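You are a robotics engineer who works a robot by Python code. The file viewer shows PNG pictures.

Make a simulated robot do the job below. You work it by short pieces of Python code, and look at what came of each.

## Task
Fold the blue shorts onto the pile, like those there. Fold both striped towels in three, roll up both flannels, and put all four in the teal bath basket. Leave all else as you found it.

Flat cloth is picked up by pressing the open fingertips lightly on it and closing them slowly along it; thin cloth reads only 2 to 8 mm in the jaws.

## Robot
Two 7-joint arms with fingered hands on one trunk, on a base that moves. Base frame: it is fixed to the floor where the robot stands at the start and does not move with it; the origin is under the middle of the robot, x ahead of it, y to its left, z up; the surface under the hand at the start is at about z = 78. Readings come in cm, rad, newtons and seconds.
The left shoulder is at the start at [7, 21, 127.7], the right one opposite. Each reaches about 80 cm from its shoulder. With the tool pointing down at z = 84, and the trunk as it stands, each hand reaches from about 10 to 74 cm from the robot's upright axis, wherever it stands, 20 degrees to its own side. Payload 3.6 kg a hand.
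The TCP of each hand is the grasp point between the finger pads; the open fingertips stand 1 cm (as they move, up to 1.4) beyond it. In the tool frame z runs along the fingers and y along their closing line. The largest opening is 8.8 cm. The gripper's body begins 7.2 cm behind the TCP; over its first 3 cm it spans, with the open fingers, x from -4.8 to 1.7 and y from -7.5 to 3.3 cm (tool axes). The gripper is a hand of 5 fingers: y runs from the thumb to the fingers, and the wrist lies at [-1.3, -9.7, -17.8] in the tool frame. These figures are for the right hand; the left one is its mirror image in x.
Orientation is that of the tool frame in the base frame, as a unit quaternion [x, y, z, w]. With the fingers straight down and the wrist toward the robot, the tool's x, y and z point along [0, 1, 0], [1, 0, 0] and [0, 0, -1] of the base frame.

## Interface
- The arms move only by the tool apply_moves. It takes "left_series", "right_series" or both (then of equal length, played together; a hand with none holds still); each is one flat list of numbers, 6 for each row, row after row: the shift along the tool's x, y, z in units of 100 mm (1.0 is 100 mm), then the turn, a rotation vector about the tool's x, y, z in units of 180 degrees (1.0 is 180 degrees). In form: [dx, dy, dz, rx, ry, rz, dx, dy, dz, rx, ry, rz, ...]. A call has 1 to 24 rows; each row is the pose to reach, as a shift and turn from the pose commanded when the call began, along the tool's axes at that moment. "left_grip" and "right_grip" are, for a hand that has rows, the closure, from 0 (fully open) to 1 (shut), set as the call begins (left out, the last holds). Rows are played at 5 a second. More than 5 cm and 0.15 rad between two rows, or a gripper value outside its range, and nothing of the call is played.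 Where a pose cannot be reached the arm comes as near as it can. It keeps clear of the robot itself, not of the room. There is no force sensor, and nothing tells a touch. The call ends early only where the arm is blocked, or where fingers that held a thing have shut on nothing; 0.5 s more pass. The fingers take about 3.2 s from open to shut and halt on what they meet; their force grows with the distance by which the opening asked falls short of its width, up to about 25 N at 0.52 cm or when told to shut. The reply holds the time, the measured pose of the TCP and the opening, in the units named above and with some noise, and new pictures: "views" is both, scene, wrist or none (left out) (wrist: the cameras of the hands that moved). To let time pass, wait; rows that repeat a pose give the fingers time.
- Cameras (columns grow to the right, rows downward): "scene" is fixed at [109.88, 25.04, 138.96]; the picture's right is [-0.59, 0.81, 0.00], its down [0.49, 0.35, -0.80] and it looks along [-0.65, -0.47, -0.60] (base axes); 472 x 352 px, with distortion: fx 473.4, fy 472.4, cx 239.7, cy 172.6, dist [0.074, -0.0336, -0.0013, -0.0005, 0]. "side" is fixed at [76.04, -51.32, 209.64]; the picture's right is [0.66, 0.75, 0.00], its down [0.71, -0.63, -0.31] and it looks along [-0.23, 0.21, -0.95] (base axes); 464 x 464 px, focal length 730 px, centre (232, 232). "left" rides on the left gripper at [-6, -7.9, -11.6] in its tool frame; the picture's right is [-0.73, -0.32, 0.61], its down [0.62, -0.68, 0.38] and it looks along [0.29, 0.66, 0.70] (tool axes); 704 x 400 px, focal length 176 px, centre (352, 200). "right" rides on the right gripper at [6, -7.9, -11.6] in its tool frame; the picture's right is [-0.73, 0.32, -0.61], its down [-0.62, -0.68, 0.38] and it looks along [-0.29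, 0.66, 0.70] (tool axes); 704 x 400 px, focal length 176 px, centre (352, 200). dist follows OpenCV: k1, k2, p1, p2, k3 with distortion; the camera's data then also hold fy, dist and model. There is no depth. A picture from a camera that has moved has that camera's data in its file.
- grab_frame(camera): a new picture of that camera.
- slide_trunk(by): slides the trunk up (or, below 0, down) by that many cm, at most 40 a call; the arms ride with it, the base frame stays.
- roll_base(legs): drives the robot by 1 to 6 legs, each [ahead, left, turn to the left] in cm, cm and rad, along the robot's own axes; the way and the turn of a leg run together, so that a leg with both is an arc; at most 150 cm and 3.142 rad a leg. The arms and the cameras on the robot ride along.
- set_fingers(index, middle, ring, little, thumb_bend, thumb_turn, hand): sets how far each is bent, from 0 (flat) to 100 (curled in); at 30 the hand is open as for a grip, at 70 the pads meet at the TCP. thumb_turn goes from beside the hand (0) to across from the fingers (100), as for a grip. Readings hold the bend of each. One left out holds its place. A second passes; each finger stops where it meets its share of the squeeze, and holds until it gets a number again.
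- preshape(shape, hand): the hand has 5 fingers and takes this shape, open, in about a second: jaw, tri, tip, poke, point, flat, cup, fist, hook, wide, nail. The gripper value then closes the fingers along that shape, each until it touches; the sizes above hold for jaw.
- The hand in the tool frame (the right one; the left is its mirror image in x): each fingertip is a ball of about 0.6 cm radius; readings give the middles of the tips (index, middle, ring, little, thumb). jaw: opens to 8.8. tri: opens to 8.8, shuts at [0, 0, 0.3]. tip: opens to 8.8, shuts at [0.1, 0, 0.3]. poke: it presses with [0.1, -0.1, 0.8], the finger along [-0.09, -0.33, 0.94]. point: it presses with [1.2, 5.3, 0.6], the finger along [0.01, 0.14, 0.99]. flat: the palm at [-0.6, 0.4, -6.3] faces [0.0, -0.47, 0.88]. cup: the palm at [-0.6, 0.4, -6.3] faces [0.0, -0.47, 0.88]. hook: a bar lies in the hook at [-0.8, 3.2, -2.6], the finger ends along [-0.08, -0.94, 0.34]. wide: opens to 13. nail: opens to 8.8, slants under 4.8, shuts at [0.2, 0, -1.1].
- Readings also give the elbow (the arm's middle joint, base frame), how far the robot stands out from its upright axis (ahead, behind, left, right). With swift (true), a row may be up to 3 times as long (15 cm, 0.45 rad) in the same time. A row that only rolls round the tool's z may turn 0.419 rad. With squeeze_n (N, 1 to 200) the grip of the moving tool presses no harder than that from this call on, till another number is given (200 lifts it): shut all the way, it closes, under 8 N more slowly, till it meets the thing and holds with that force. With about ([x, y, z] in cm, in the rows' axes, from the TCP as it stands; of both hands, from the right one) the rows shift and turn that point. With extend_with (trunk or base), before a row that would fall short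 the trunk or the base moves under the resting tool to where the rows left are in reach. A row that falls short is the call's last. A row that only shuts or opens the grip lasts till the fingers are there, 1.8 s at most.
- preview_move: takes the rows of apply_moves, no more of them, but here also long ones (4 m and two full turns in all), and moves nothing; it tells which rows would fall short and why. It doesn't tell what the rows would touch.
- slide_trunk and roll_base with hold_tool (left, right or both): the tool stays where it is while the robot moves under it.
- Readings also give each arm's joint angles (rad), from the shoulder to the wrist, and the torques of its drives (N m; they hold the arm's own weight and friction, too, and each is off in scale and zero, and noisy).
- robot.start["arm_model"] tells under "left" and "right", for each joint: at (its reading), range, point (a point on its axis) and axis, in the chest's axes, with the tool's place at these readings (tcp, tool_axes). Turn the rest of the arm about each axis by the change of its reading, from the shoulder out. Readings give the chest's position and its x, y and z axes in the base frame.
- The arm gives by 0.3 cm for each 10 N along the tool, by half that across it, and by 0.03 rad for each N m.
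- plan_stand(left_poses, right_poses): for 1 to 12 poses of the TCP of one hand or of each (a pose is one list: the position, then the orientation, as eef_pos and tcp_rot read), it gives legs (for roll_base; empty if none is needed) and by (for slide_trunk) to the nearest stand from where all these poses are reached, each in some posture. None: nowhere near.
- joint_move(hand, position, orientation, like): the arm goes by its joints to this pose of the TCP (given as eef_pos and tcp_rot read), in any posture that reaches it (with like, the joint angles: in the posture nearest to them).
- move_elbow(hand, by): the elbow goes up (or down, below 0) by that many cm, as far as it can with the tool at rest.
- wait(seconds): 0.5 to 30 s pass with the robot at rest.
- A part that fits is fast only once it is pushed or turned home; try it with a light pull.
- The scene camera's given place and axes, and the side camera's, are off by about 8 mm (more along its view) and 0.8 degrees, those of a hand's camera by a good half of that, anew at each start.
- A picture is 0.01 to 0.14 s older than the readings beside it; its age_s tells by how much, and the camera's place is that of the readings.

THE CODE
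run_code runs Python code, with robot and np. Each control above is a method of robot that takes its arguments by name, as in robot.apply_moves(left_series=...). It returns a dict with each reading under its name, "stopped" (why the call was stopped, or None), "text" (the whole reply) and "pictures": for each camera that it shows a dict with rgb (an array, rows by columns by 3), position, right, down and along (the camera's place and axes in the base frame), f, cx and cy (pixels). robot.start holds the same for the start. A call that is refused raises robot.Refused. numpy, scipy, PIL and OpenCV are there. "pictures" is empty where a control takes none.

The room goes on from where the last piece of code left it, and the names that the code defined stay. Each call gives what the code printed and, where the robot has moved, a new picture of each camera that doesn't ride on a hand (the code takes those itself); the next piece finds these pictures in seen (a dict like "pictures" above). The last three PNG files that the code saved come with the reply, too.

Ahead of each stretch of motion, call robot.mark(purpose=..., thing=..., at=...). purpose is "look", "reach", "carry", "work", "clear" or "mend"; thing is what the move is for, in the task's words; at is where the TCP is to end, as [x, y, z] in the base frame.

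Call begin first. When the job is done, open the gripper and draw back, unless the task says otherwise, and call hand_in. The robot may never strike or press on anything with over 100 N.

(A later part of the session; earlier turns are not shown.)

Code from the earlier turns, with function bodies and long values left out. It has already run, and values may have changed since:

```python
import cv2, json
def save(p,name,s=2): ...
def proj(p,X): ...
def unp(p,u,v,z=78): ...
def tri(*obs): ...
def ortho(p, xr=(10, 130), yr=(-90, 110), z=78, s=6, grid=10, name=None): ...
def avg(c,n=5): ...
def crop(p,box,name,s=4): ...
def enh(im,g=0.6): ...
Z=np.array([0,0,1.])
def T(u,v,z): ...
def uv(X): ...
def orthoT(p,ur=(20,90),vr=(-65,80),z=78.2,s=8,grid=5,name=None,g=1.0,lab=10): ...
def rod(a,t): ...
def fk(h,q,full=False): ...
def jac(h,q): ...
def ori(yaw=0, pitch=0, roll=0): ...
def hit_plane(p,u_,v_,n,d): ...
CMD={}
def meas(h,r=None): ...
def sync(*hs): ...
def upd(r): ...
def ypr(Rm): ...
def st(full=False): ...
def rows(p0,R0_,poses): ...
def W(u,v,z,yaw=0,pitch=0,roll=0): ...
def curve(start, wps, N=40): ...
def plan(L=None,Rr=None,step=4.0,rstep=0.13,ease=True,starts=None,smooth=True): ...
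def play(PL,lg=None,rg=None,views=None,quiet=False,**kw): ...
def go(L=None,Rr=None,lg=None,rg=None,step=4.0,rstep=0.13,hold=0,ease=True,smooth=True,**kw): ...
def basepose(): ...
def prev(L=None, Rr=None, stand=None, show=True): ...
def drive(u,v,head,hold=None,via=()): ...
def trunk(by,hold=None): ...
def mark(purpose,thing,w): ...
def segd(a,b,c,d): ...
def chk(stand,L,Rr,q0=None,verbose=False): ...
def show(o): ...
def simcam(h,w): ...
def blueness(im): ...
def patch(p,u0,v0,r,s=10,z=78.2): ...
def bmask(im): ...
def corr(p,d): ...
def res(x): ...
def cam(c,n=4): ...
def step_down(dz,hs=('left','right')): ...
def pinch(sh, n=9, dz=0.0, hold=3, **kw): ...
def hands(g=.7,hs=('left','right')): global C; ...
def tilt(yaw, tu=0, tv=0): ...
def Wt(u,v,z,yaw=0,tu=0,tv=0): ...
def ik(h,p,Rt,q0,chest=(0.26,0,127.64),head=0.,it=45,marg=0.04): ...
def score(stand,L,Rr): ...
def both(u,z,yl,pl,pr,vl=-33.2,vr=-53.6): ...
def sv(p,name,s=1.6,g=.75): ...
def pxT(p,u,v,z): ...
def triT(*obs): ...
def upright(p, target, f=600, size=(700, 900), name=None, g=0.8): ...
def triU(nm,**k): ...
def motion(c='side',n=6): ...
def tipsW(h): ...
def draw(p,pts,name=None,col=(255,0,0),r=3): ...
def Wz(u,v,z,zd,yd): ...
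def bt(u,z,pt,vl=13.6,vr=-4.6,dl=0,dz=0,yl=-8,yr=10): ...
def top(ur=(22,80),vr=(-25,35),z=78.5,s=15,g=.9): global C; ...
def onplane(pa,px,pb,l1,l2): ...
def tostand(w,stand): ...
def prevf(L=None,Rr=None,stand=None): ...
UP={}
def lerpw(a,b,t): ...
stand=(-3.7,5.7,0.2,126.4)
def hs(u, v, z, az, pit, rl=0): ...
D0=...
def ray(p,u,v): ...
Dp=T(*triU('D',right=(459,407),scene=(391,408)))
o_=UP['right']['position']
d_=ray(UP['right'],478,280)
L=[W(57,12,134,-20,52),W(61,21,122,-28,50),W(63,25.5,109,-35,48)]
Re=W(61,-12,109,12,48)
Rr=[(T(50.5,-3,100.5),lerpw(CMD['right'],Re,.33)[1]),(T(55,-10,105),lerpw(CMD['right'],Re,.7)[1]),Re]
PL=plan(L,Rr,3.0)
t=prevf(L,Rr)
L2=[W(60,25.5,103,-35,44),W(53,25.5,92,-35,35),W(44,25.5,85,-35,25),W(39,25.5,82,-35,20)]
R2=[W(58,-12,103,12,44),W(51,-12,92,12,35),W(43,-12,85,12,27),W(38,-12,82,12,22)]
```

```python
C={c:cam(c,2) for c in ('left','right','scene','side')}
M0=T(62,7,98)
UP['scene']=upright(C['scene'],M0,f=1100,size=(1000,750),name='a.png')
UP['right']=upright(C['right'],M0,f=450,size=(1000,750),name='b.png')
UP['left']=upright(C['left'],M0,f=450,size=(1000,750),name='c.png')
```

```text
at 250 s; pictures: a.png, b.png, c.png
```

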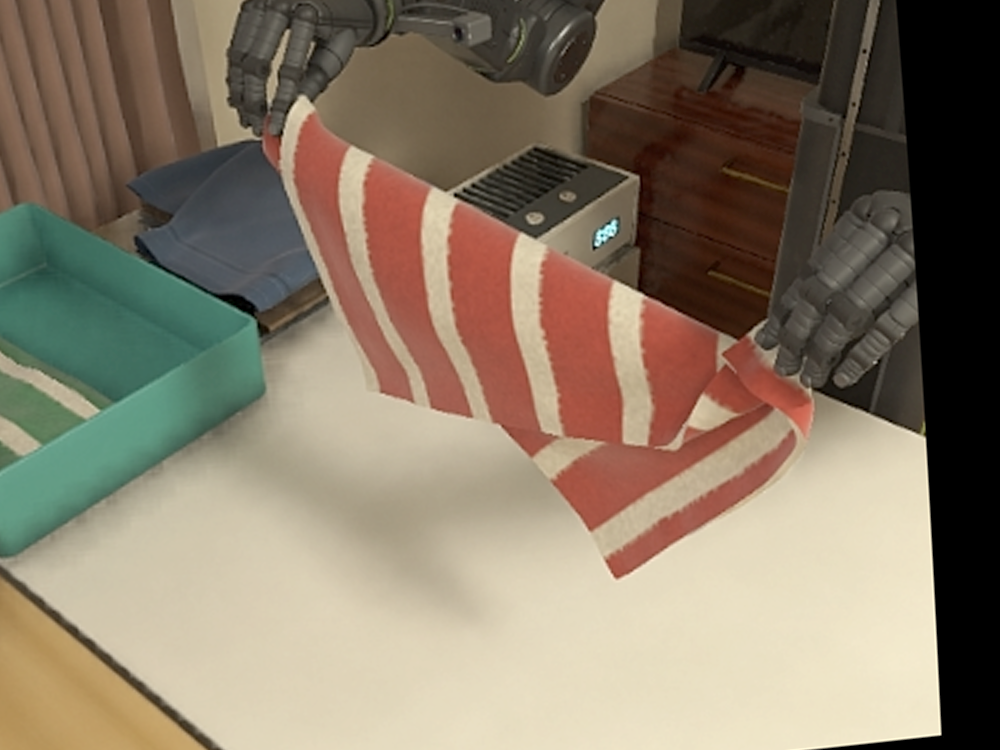

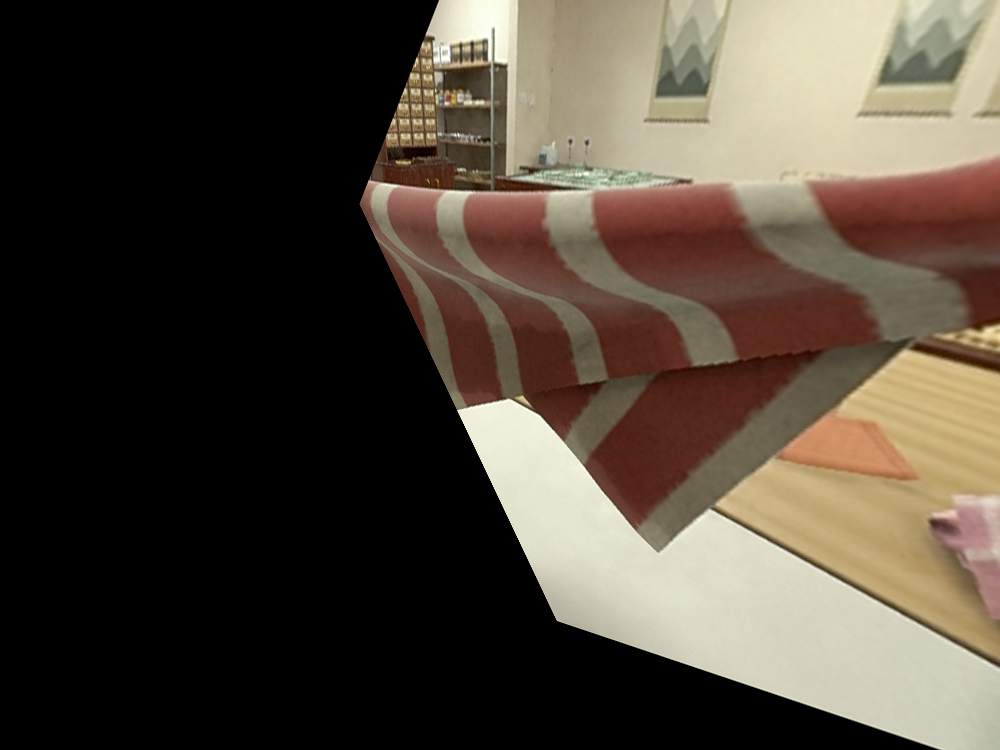

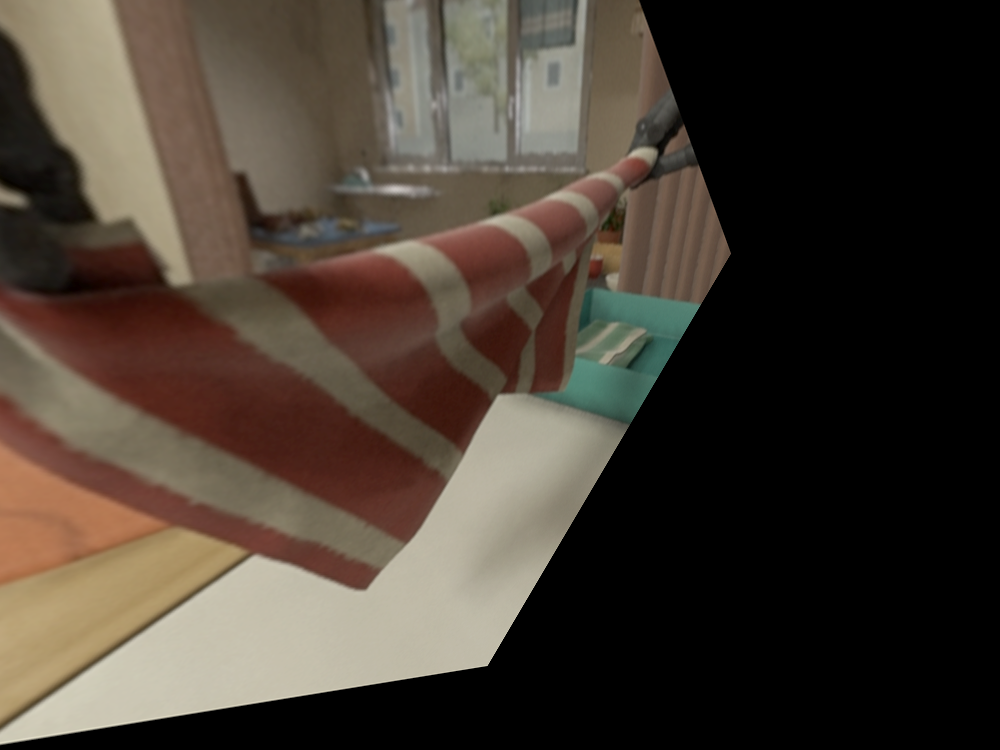

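```python
L2=[W(62,25.5,101,-35,44),W(56,25.5,94,-35,37),W(47,25.5,86.5,-35,27),W(38,25.5,81.5,-35,20)]
R2=[W(61,-12,101,12,44),W(55.5,-12,94,12,37),W(47,-12,86.5,12,29),W(38,-12,82.5,12,22)]
t=prevf(L2,R2);print(t)
if t=='ok':
    mark('work','red striped towel',L2[-1])
    go(L2,R2,step=2.6)
    top((25,75),(-22,35),78.5,15)
```

```text
ok
left uvz [37.98 25.53 81.48] ypr [-34.9  20.1   0.3] err [-0.02  0.03 -0.02] gap 0.0 elbow [  7.  52. 109.] q [ 0.13  1.04 -0.93  1.88 -0.1  -0.22  0.94]
right uvz [ 37.96 -12.06  82.56] ypr [11.9 22.   0. ] err [-0.04 -0.06  0.06] gap 0.0 elbow [ -6. -23.  98.] q [-0.4   0.27 -0.14  2.03  0.13 -0.55  0.07]
t 253.9 base uv [-3.7  5.7] head 0.2 chest z 126.4 stopped None
at 254 s; pictures: scene, side, a.png, b.png
```

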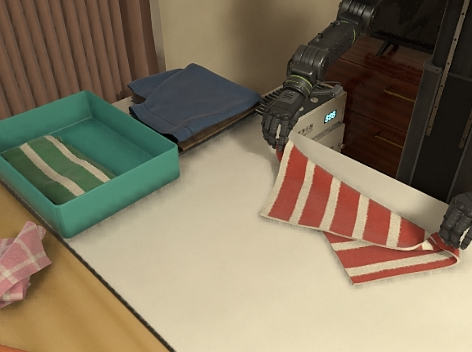

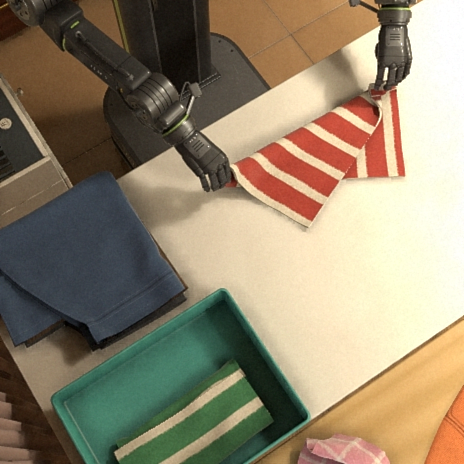

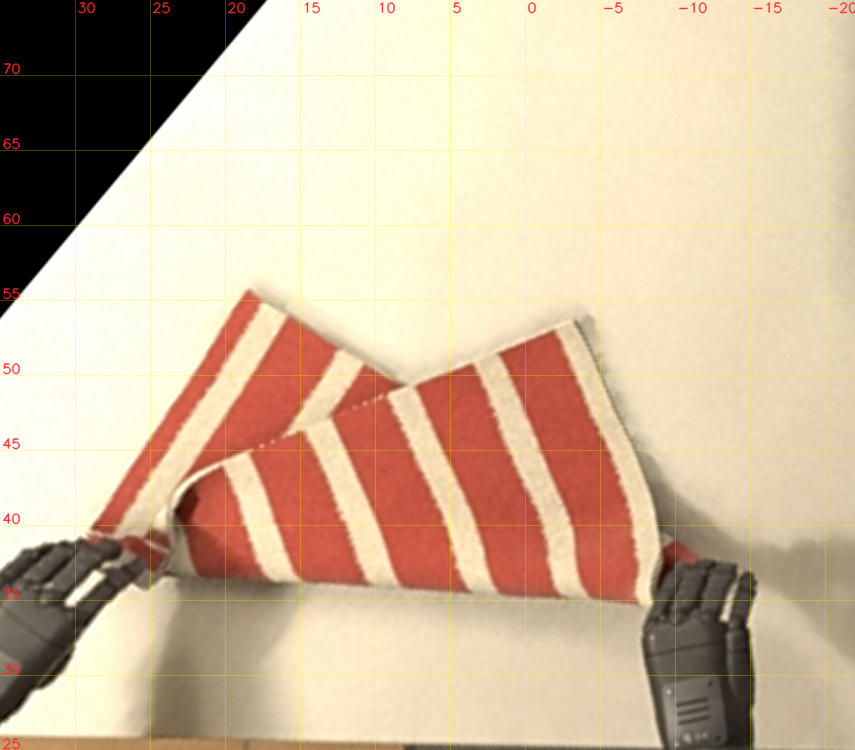

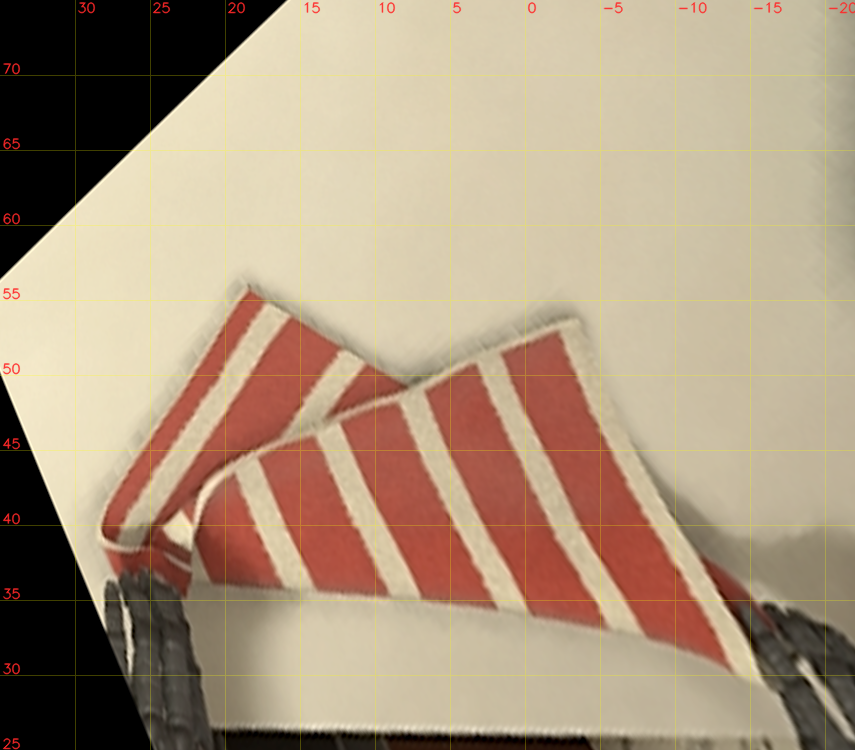

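```python
G=Wt(50.7,-1.2,78.95,-68,0)
La=[W(38,26.2,82.2,-35,20),W(38.2,27,83.6,-35,19)]
Lb=[W(39.5,25,88,-40,16),W(46,12,89,-56,8),Wt(50.4,-0.4,84,-68,1),Wt(50.7,-1.2,81,-68,0),G]
t=prevf(La+Lb);print(t)
if t=='ok':
    mark('reach','red striped towel',G)
    P1=plan(La,None,step=0.55,ease=False)['left']
    P2=plan(Lb[:-1],None,step=3.2,starts={'left':La[-1]})['left']
    play({'left':P1+P2},lg=0.6)
    top((25,65),(-22,35),78.5,15)
    hands(hs=('left',))
```

```text
ok
left uvz [50.73 -1.25 80.97] ypr [-68.   -0.1  -0.1] err [ 0.03 -0.05 -0.03] gap 3.55 elbow [ 31.  27. 112.] q [ 1.12  0.11 -1.78  0.94  1.65 -0.5  -0.48]
right uvz [ 37.95 -12.16  82.52] ypr [11.9 21.9  0.1] err [-0.05 -0.16  0.02] gap 0.0 elbow [ -6. -23.  98.] q [-0.41  0.27 -0.14  2.03  0.13 -0.55  0.07]
t 258.9 base uv [-3.7  5.7] head 0.2 chest z 126.43 stopped None
at 259 s; pictures: scene, side, b.png, a.png
```

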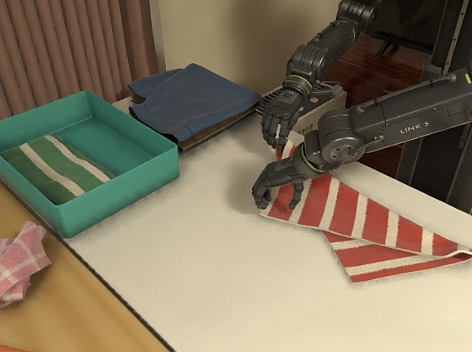

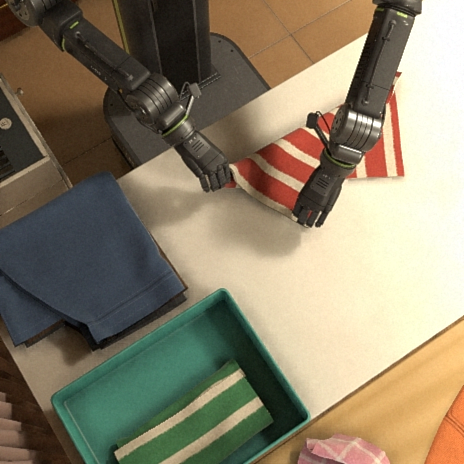

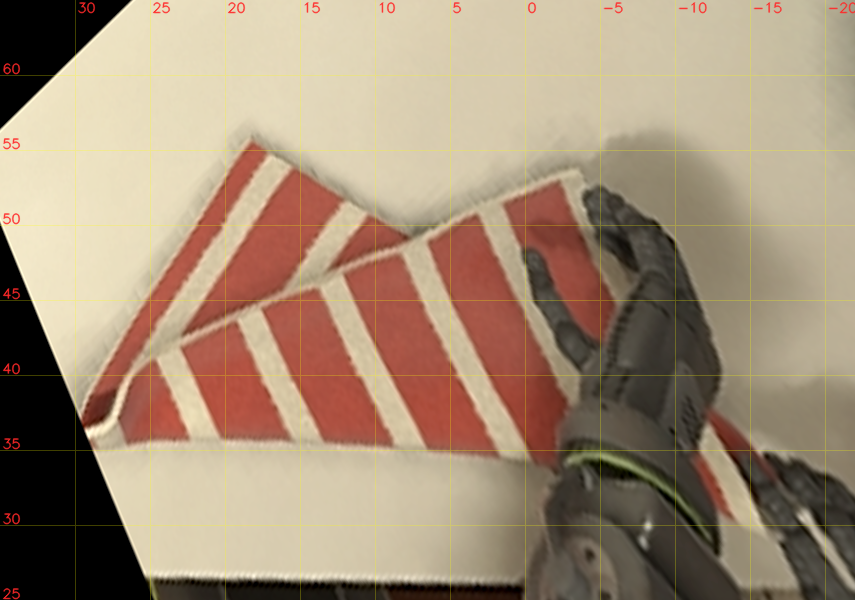

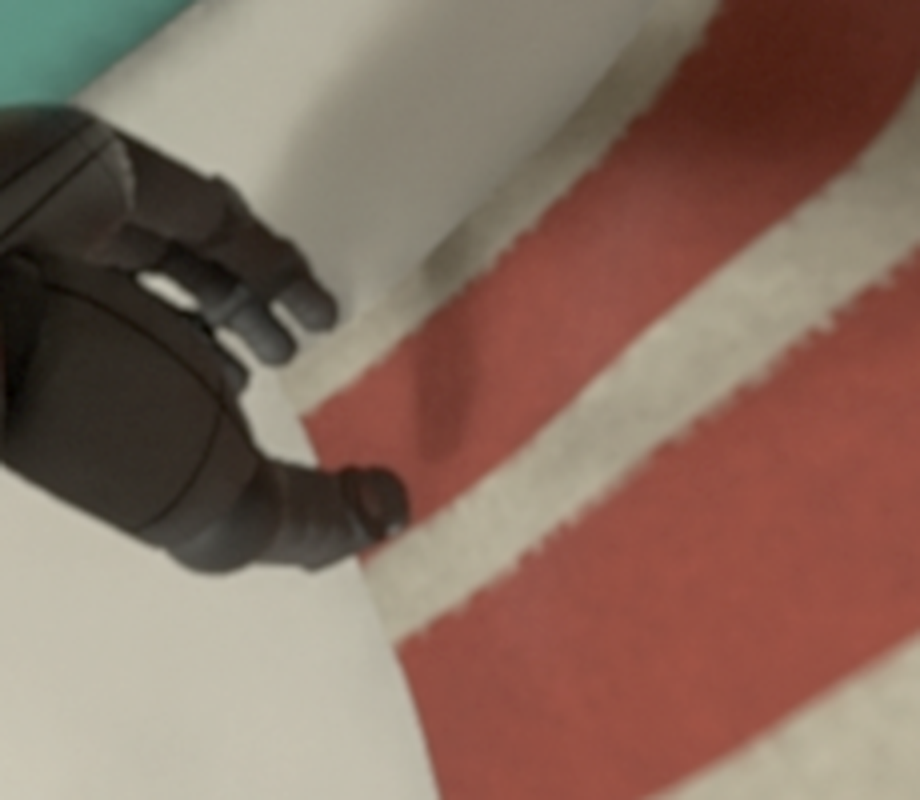

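```python
go([G],None,step=1.2,quiet=True)
pinch({'left':-1.4},n=8,hold=2,quiet=True)
st(True)
hands()
```

```text
left uvz [ 5.029e+01 -5.000e-02  7.929e+01] ypr [-67.9   0.1  -0. ] err [ 0.12 -0.14  0.34] gap 0.0 elbow [ 30.  28. 112.] q [ 1.1   0.12 -1.8   0.93  1.69 -0.47 -0.54]
   bend [67.0, 70.0, 72.0, 72.0, 70.0, 100.0] tips [[-0.56, 0.4, 0.42], [1.1, 0.43, 0.47], [2.34, 0.04, 0.04], [3.46, 0.05, -1.04], [0.01, -0.73, 0.39]] tau [9.86, 0.44, 1.97, -0.04, -0.21, -0.66, 0.04]
right uvz [ 37.93 -12.16  82.53] ypr [11.9 21.9  0.1] err [-0.07 -0.16  0.03] gap 0.0 elbow [ -6. -23.  98.] q [-0.4   0.27 -0.14  2.03  0.13 -0.55  0.07]
   bend [66.0, 71.0, 72.0, 72.0, 70.0, 100.0] tips [[0.68, 0.51, 0.51], [-1.05, -0.16, 0.42], [-2.34, -0.19, -0.01], [-3.59, 0.02, -1.01], [0.01, -0.36, 0.29]] tau [1.96, 2.31, 1.01, 6.36, -0.03, 0.5, -0.07]
t 262.0 base uv [-3.7  5.7] head 0.2 chest z 126.35 stopped None
at 262 s; pictures: scene, side, a.png, b.png
```

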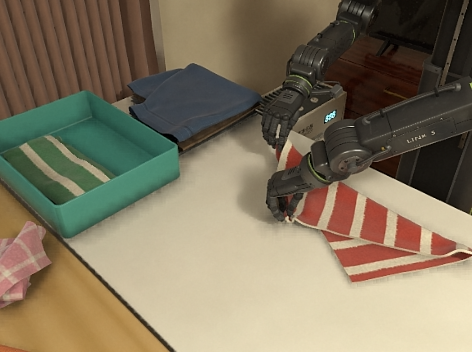

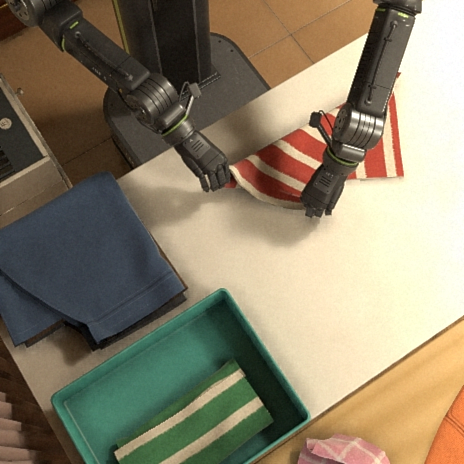

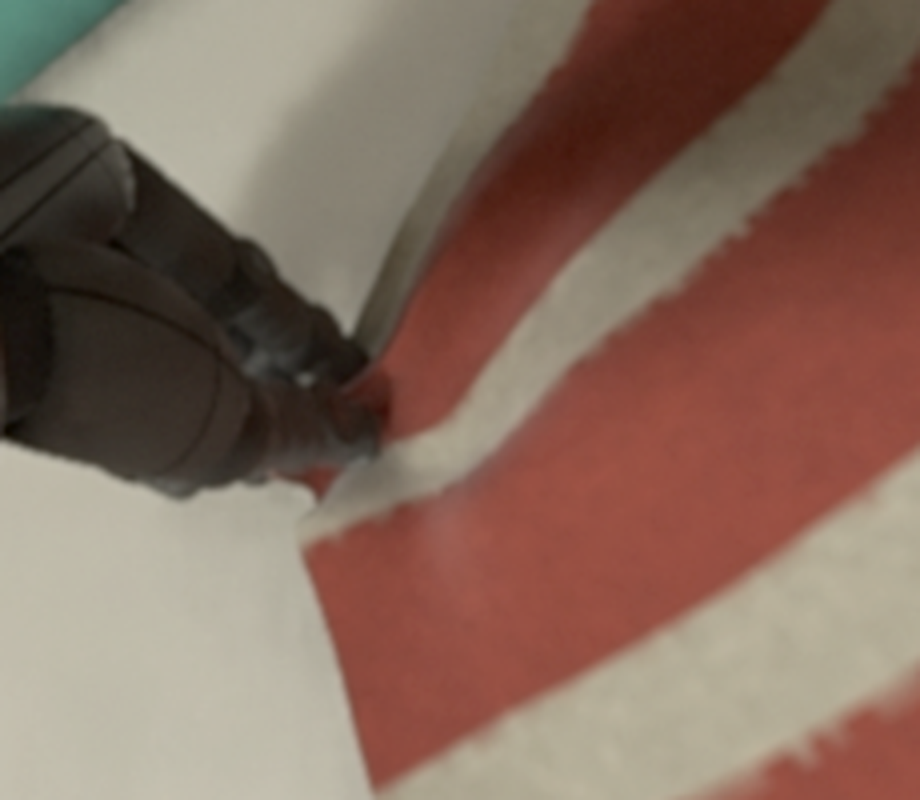

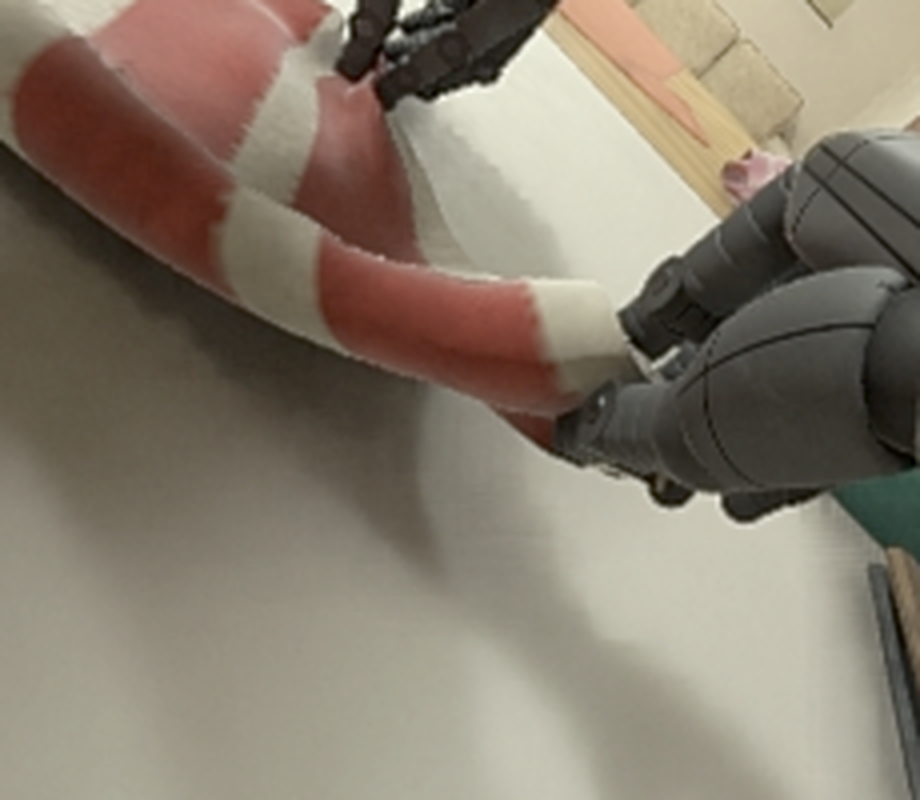

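```python
L=[W(50.5,2,86,-60,5),W(53,10,100,-37,22),W(61,16,114.5,-14,38),W(67,17,119,-10,42)]
Rr=[W(39,-11,88,13,24),W(47,-7,101.5,15,34),W(60,-3.7,116,13,41),W(67,-3,120.5,12,42)]
t=prevf(L,Rr);print(t)
if t=='ok':
    mark('work','red striped towel',L[-1])
    go(L,Rr,step=3.0)
    C={c:cam(c,1) for c in ('left','right','scene','side')}
    M0=T(67,7,100)
    UP['scene']=upright(C['scene'],M0,f=800,size=(800,800),name='a.png')
    UP['right']=upright(C['right'],T(67,7,112),f=400,size=(900,750),name='b.png')
    UP['left']=upright(C['left'],T(67,7,112),f=400,size=(900,750),name='c.png')
```

```text
ok
left uvz [ 67.04  17.17 119.02] ypr [-10.   42.   -0.1] err [0.04 0.17 0.02] gap 0.0 elbow [ 29.  43. 120.] q [ 1.3   0.63 -1.2   1.63  0.25 -0.85  1.1 ]
right uvz [ 66.91  -3.01 120.51] ypr [12.3 41.8  0. ] err [-0.09 -0.01  0.01] gap 0.0 elbow [ 29. -21. 110.] q [ 0.89  0.22 -0.44  1.63  0.18 -1.01  0.36]
t 266.4 base uv [-3.7  5.7] head 0.2 chest z 126.47 stopped None
at 267 s; pictures: scene, side, a.png, b.png, c.png
```

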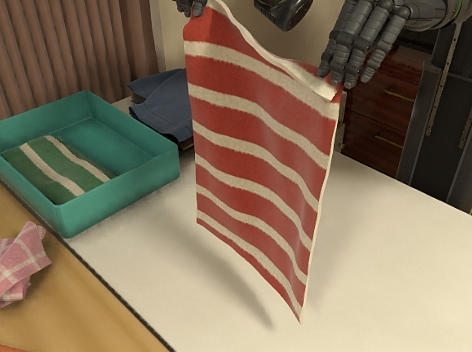

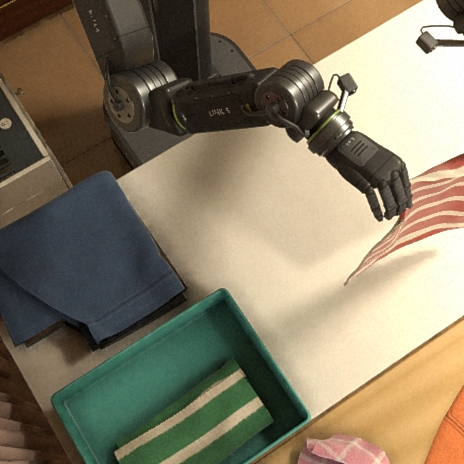

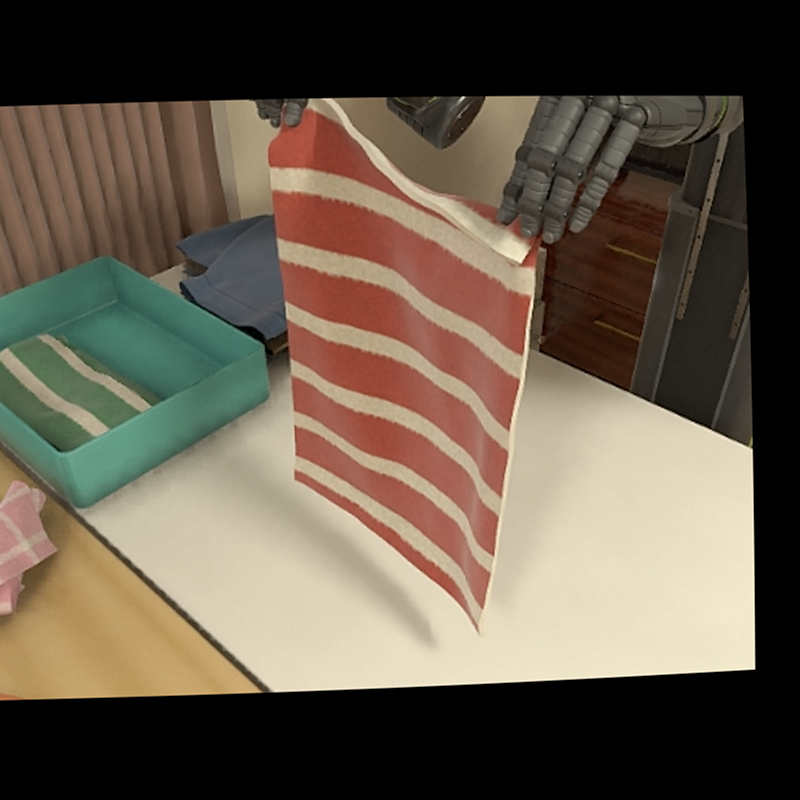

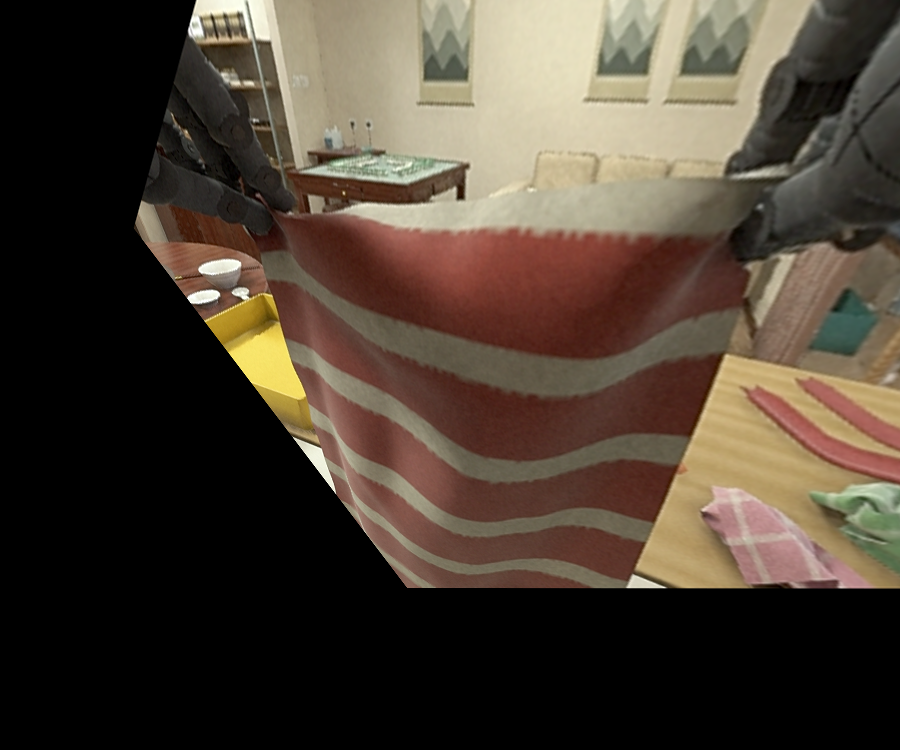

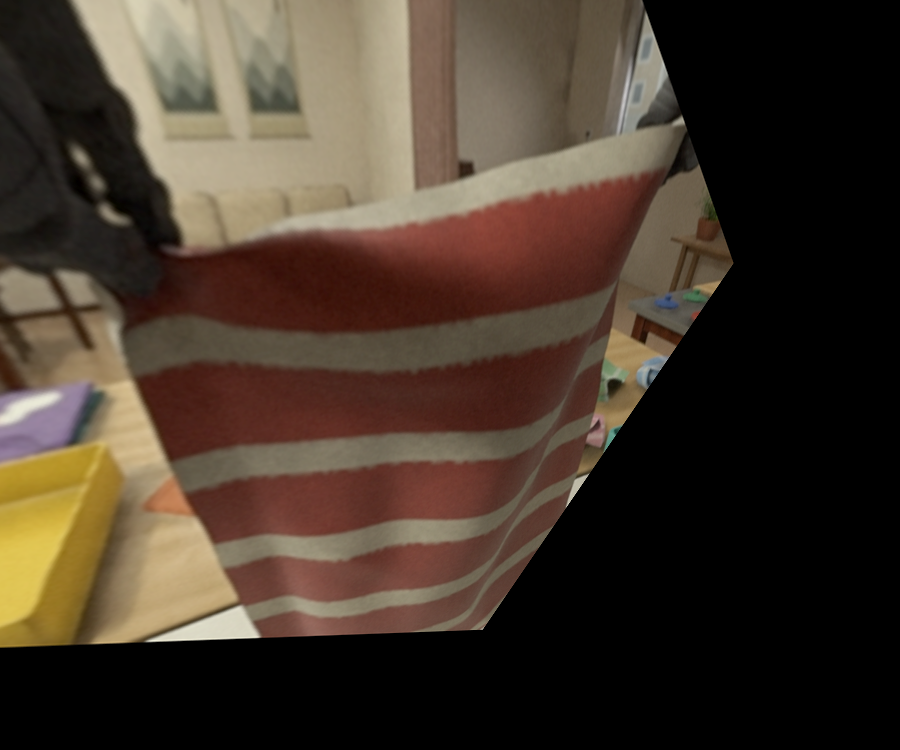

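```python
vl,vr=17.5,-3.3
L=[W(66.5,vl,113.5,-10,40),W(62,vl,107.5,-10,38),W(47.5,vl,97.5,-10,33),W(35.5,vl,87.5,-10,22)]
Rr=[W(66.5,vr,115.2,12,40),W(61.7,vr,109.2,12,38),W(46.5,vr,98.8,12,33),W(34.5,vr,89,12,22)]
t=prevf(L,Rr);print(t)
if t=='ok':
    mark('work','red striped towel',L[-1])
    go(L,Rr,step=2.8)
    top((25,75),(-22,35),78.5,15)
```

```text
ok
left uvz [35.51 17.62 87.49] ypr [-9.9 22.   0.1] err [ 0.01  0.12 -0.01] gap 0.0 elbow [ 13.  49. 107.] q [ 0.46  0.9  -1.44  2.23 -0.48 -1.17  1.52]
right uvz [34.4  -3.39 88.96] ypr [12.  21.7 -0.3] err [-0.1  -0.09 -0.04] gap 0.0 elbow [ -4. -25.  98.] q [-0.34  0.38 -0.53  2.28 -0.37 -0.89  0.59]
t 273.8 base uv [-3.7  5.7] head 0.2 chest z 126.43 stopped None
at 274 s; pictures: scene, side, a.png, b.png
```

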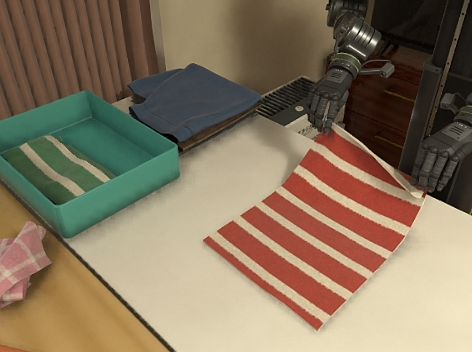

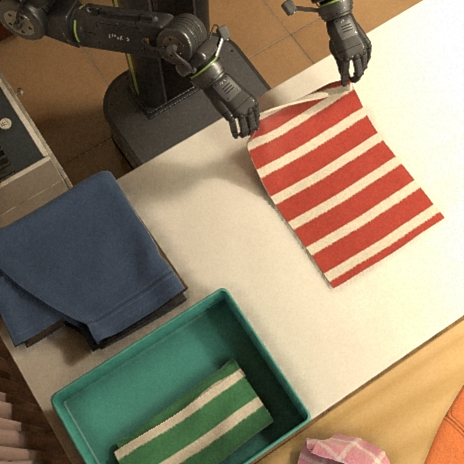

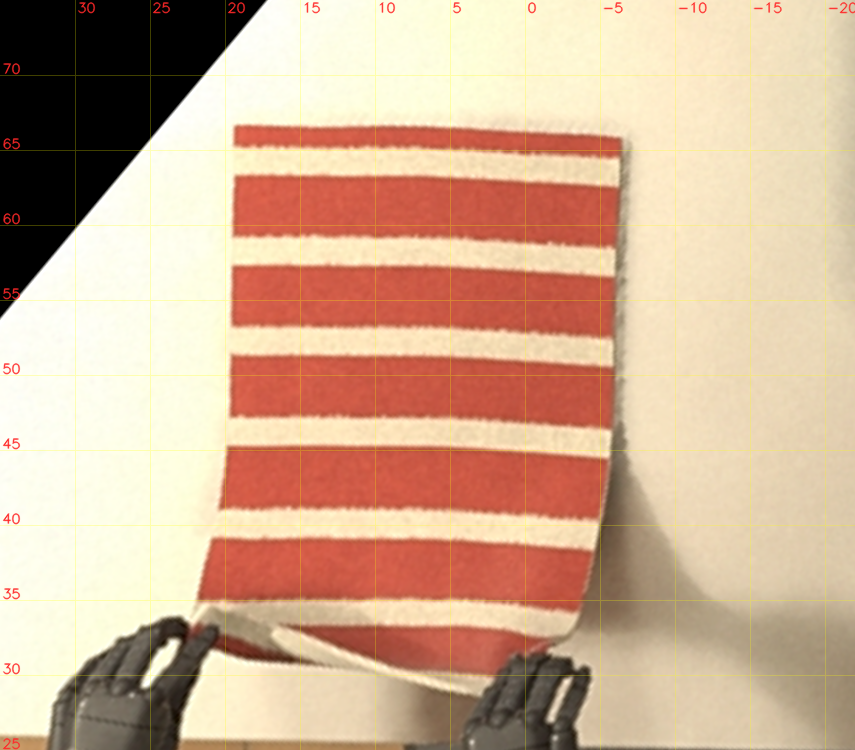

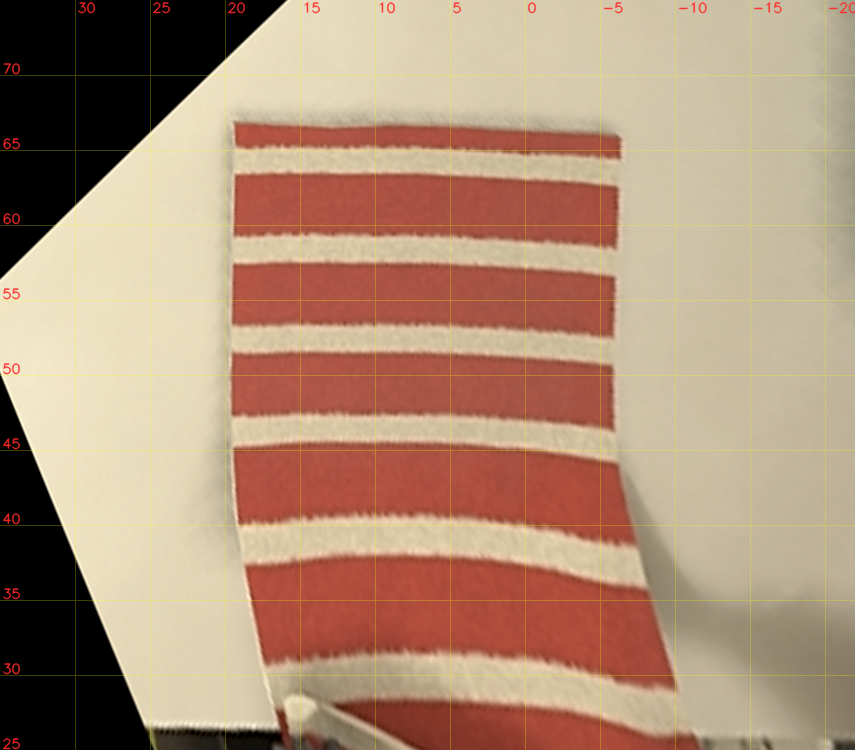

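```python
vl,vr=17.7,-3.6
for le in (-7,-3,0):
    L=[Wt(39,vl,86.6,-12,10),Wt(44,vl,84.2,-12,le+3),Wt(48.0,vl,80.9,-12,le)]
    Rr=[Wt(39,vr,88,12,9),Wt(44.5,vr,85.2,12,-3),Wt(48.8,vr,81.0,12,-9)]
    t=prevf(L,Rr);print(le,t)
    if t=='ok':break
if t=='ok':
    mark('work','red striped towel',L[-1])
    go(L,Rr,step=1.8)
    top((25,75),(-22,35),79,15)
    sv(cam('scene',2),'c.png',2)
```

```text
-7 ok
left uvz [48.04 17.75 80.95] ypr [-12.2  -7.   -1.6] err [0.04 0.05 0.05] gap 0.0 elbow [ 23.  42. 109.] q [ 0.84  0.62 -1.4   1.57  0.56 -0.94  0.95]
right uvz [48.7  -3.68 81.04] ypr [12.4 -8.8  2. ] err [-0.1  -0.08  0.04] gap 0.0 elbow [ 16. -21.  99.] q [ 0.36  0.22 -0.54  1.51  0.25 -1.23  0.33]
t 276.6 base uv [-3.7  5.7] head 0.2 chest z 126.42 stopped None
at 277 s; pictures: scene, side, a.png, b.png, c.png
```

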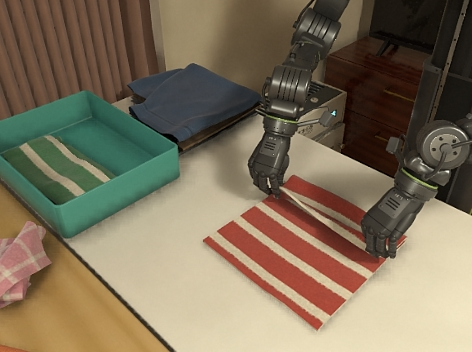

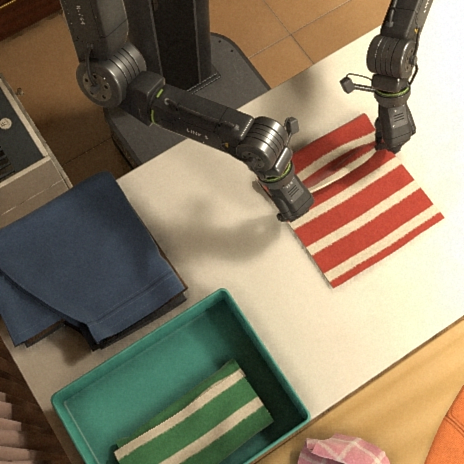

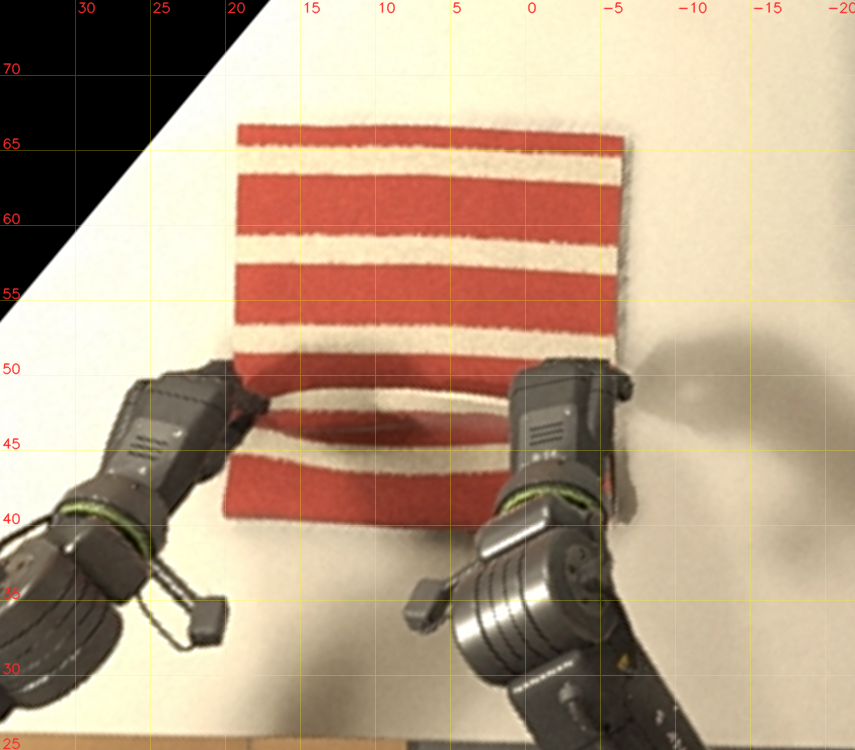

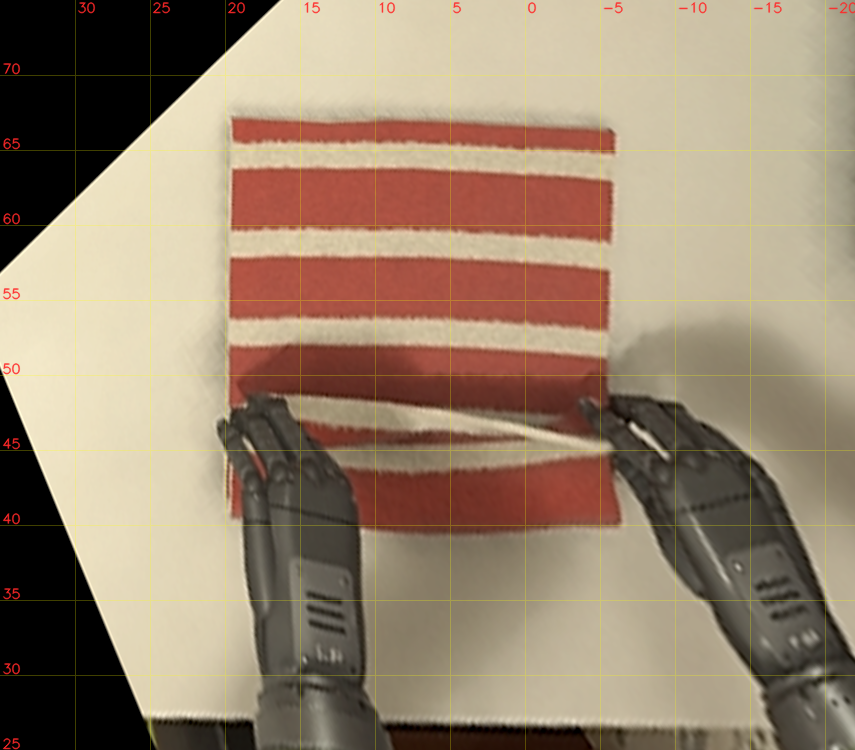

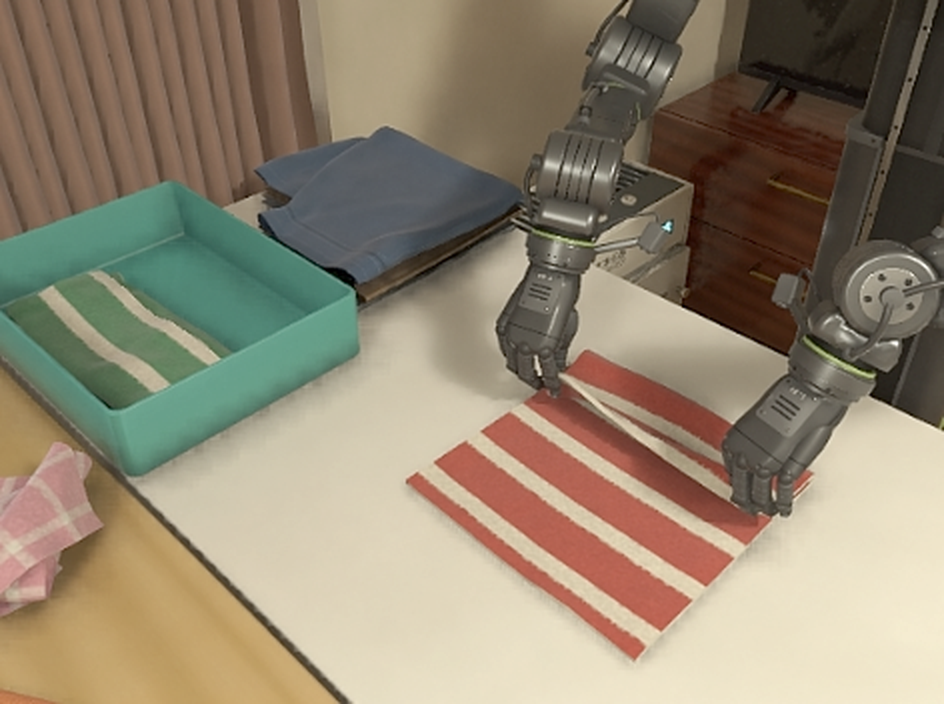

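```python
La=[Wt(49.9,vl,80.9,-12,-7),Wt(52,vl,81.6,-12,-6)]
Ra=[Wt(50.7,vr,81.0,12,-9),Wt(53,vr,81.6,12,-7)]
GL=Wt(63.45,17.3,78.95,-8,2);GR=Wt(62.7,-4.4,78.95,7,2)
Lb=[Wt(57,17.6,83.8,-10,-2),Wt(62.5,17.3,83.2,-8,2),Wt(63.4,17.3,81.2,-8,2)]
Rb=[Wt(57,-3.9,83.8,10,-2),Wt(61.8,-4.4,83.2,7,2),Wt(62.65,-4.4,81.2,7,2)]
t=prevf(La+Lb+[GL],Ra+Rb+[GR]);print(t)
print(score(stand,[GL],[GR]))
```

```text
ok
(0.0, 0.5, 59, 22)
at 277 s; pictures: scene, side
```

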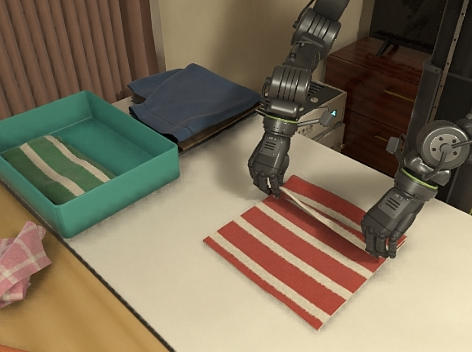

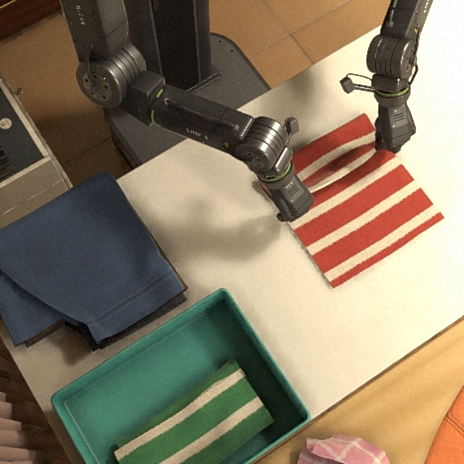

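```python
mark('reach','red striped towel',GL)
Pa=plan(La[:1],Ra[:1],step=0.3,ease=False)
Pb=plan(La[1:]+Lb,Ra[1:]+Rb,step=1.8,starts={'left':La[0],'right':Ra[0]})
print(len(Pa['left']),len(Pb['left']))
play({h:Pa[h]+Pb[h] for h in Pa},0.59,0.59)
top((25,75),(-22,35),79,15)
sv(cam('scene',2),'c.png',2)
```

```text
7 10
left uvz [63.48 17.38 81.14] ypr [-8.1  2.   0.2] err [ 0.08  0.08 -0.06] gap 3.62 elbow [ 29.  32. 110.] q [ 0.99  0.25 -1.36  0.78  0.67 -0.62  0.69]
right uvz [62.58 -4.48 81.21] ypr [ 7.   1.9 -0.3] err [-0.07 -0.08  0.01] gap 3.63 elbow [ 25. -17. 105.] q [ 0.72  0.11 -0.64  0.87  0.23 -0.81  0.39]
t 281.0 base uv [-3.7  5.7] head 0.2 chest z 126.37 stopped None
at 281 s; pictures: scene, side, a.png, b.png, c.png
```

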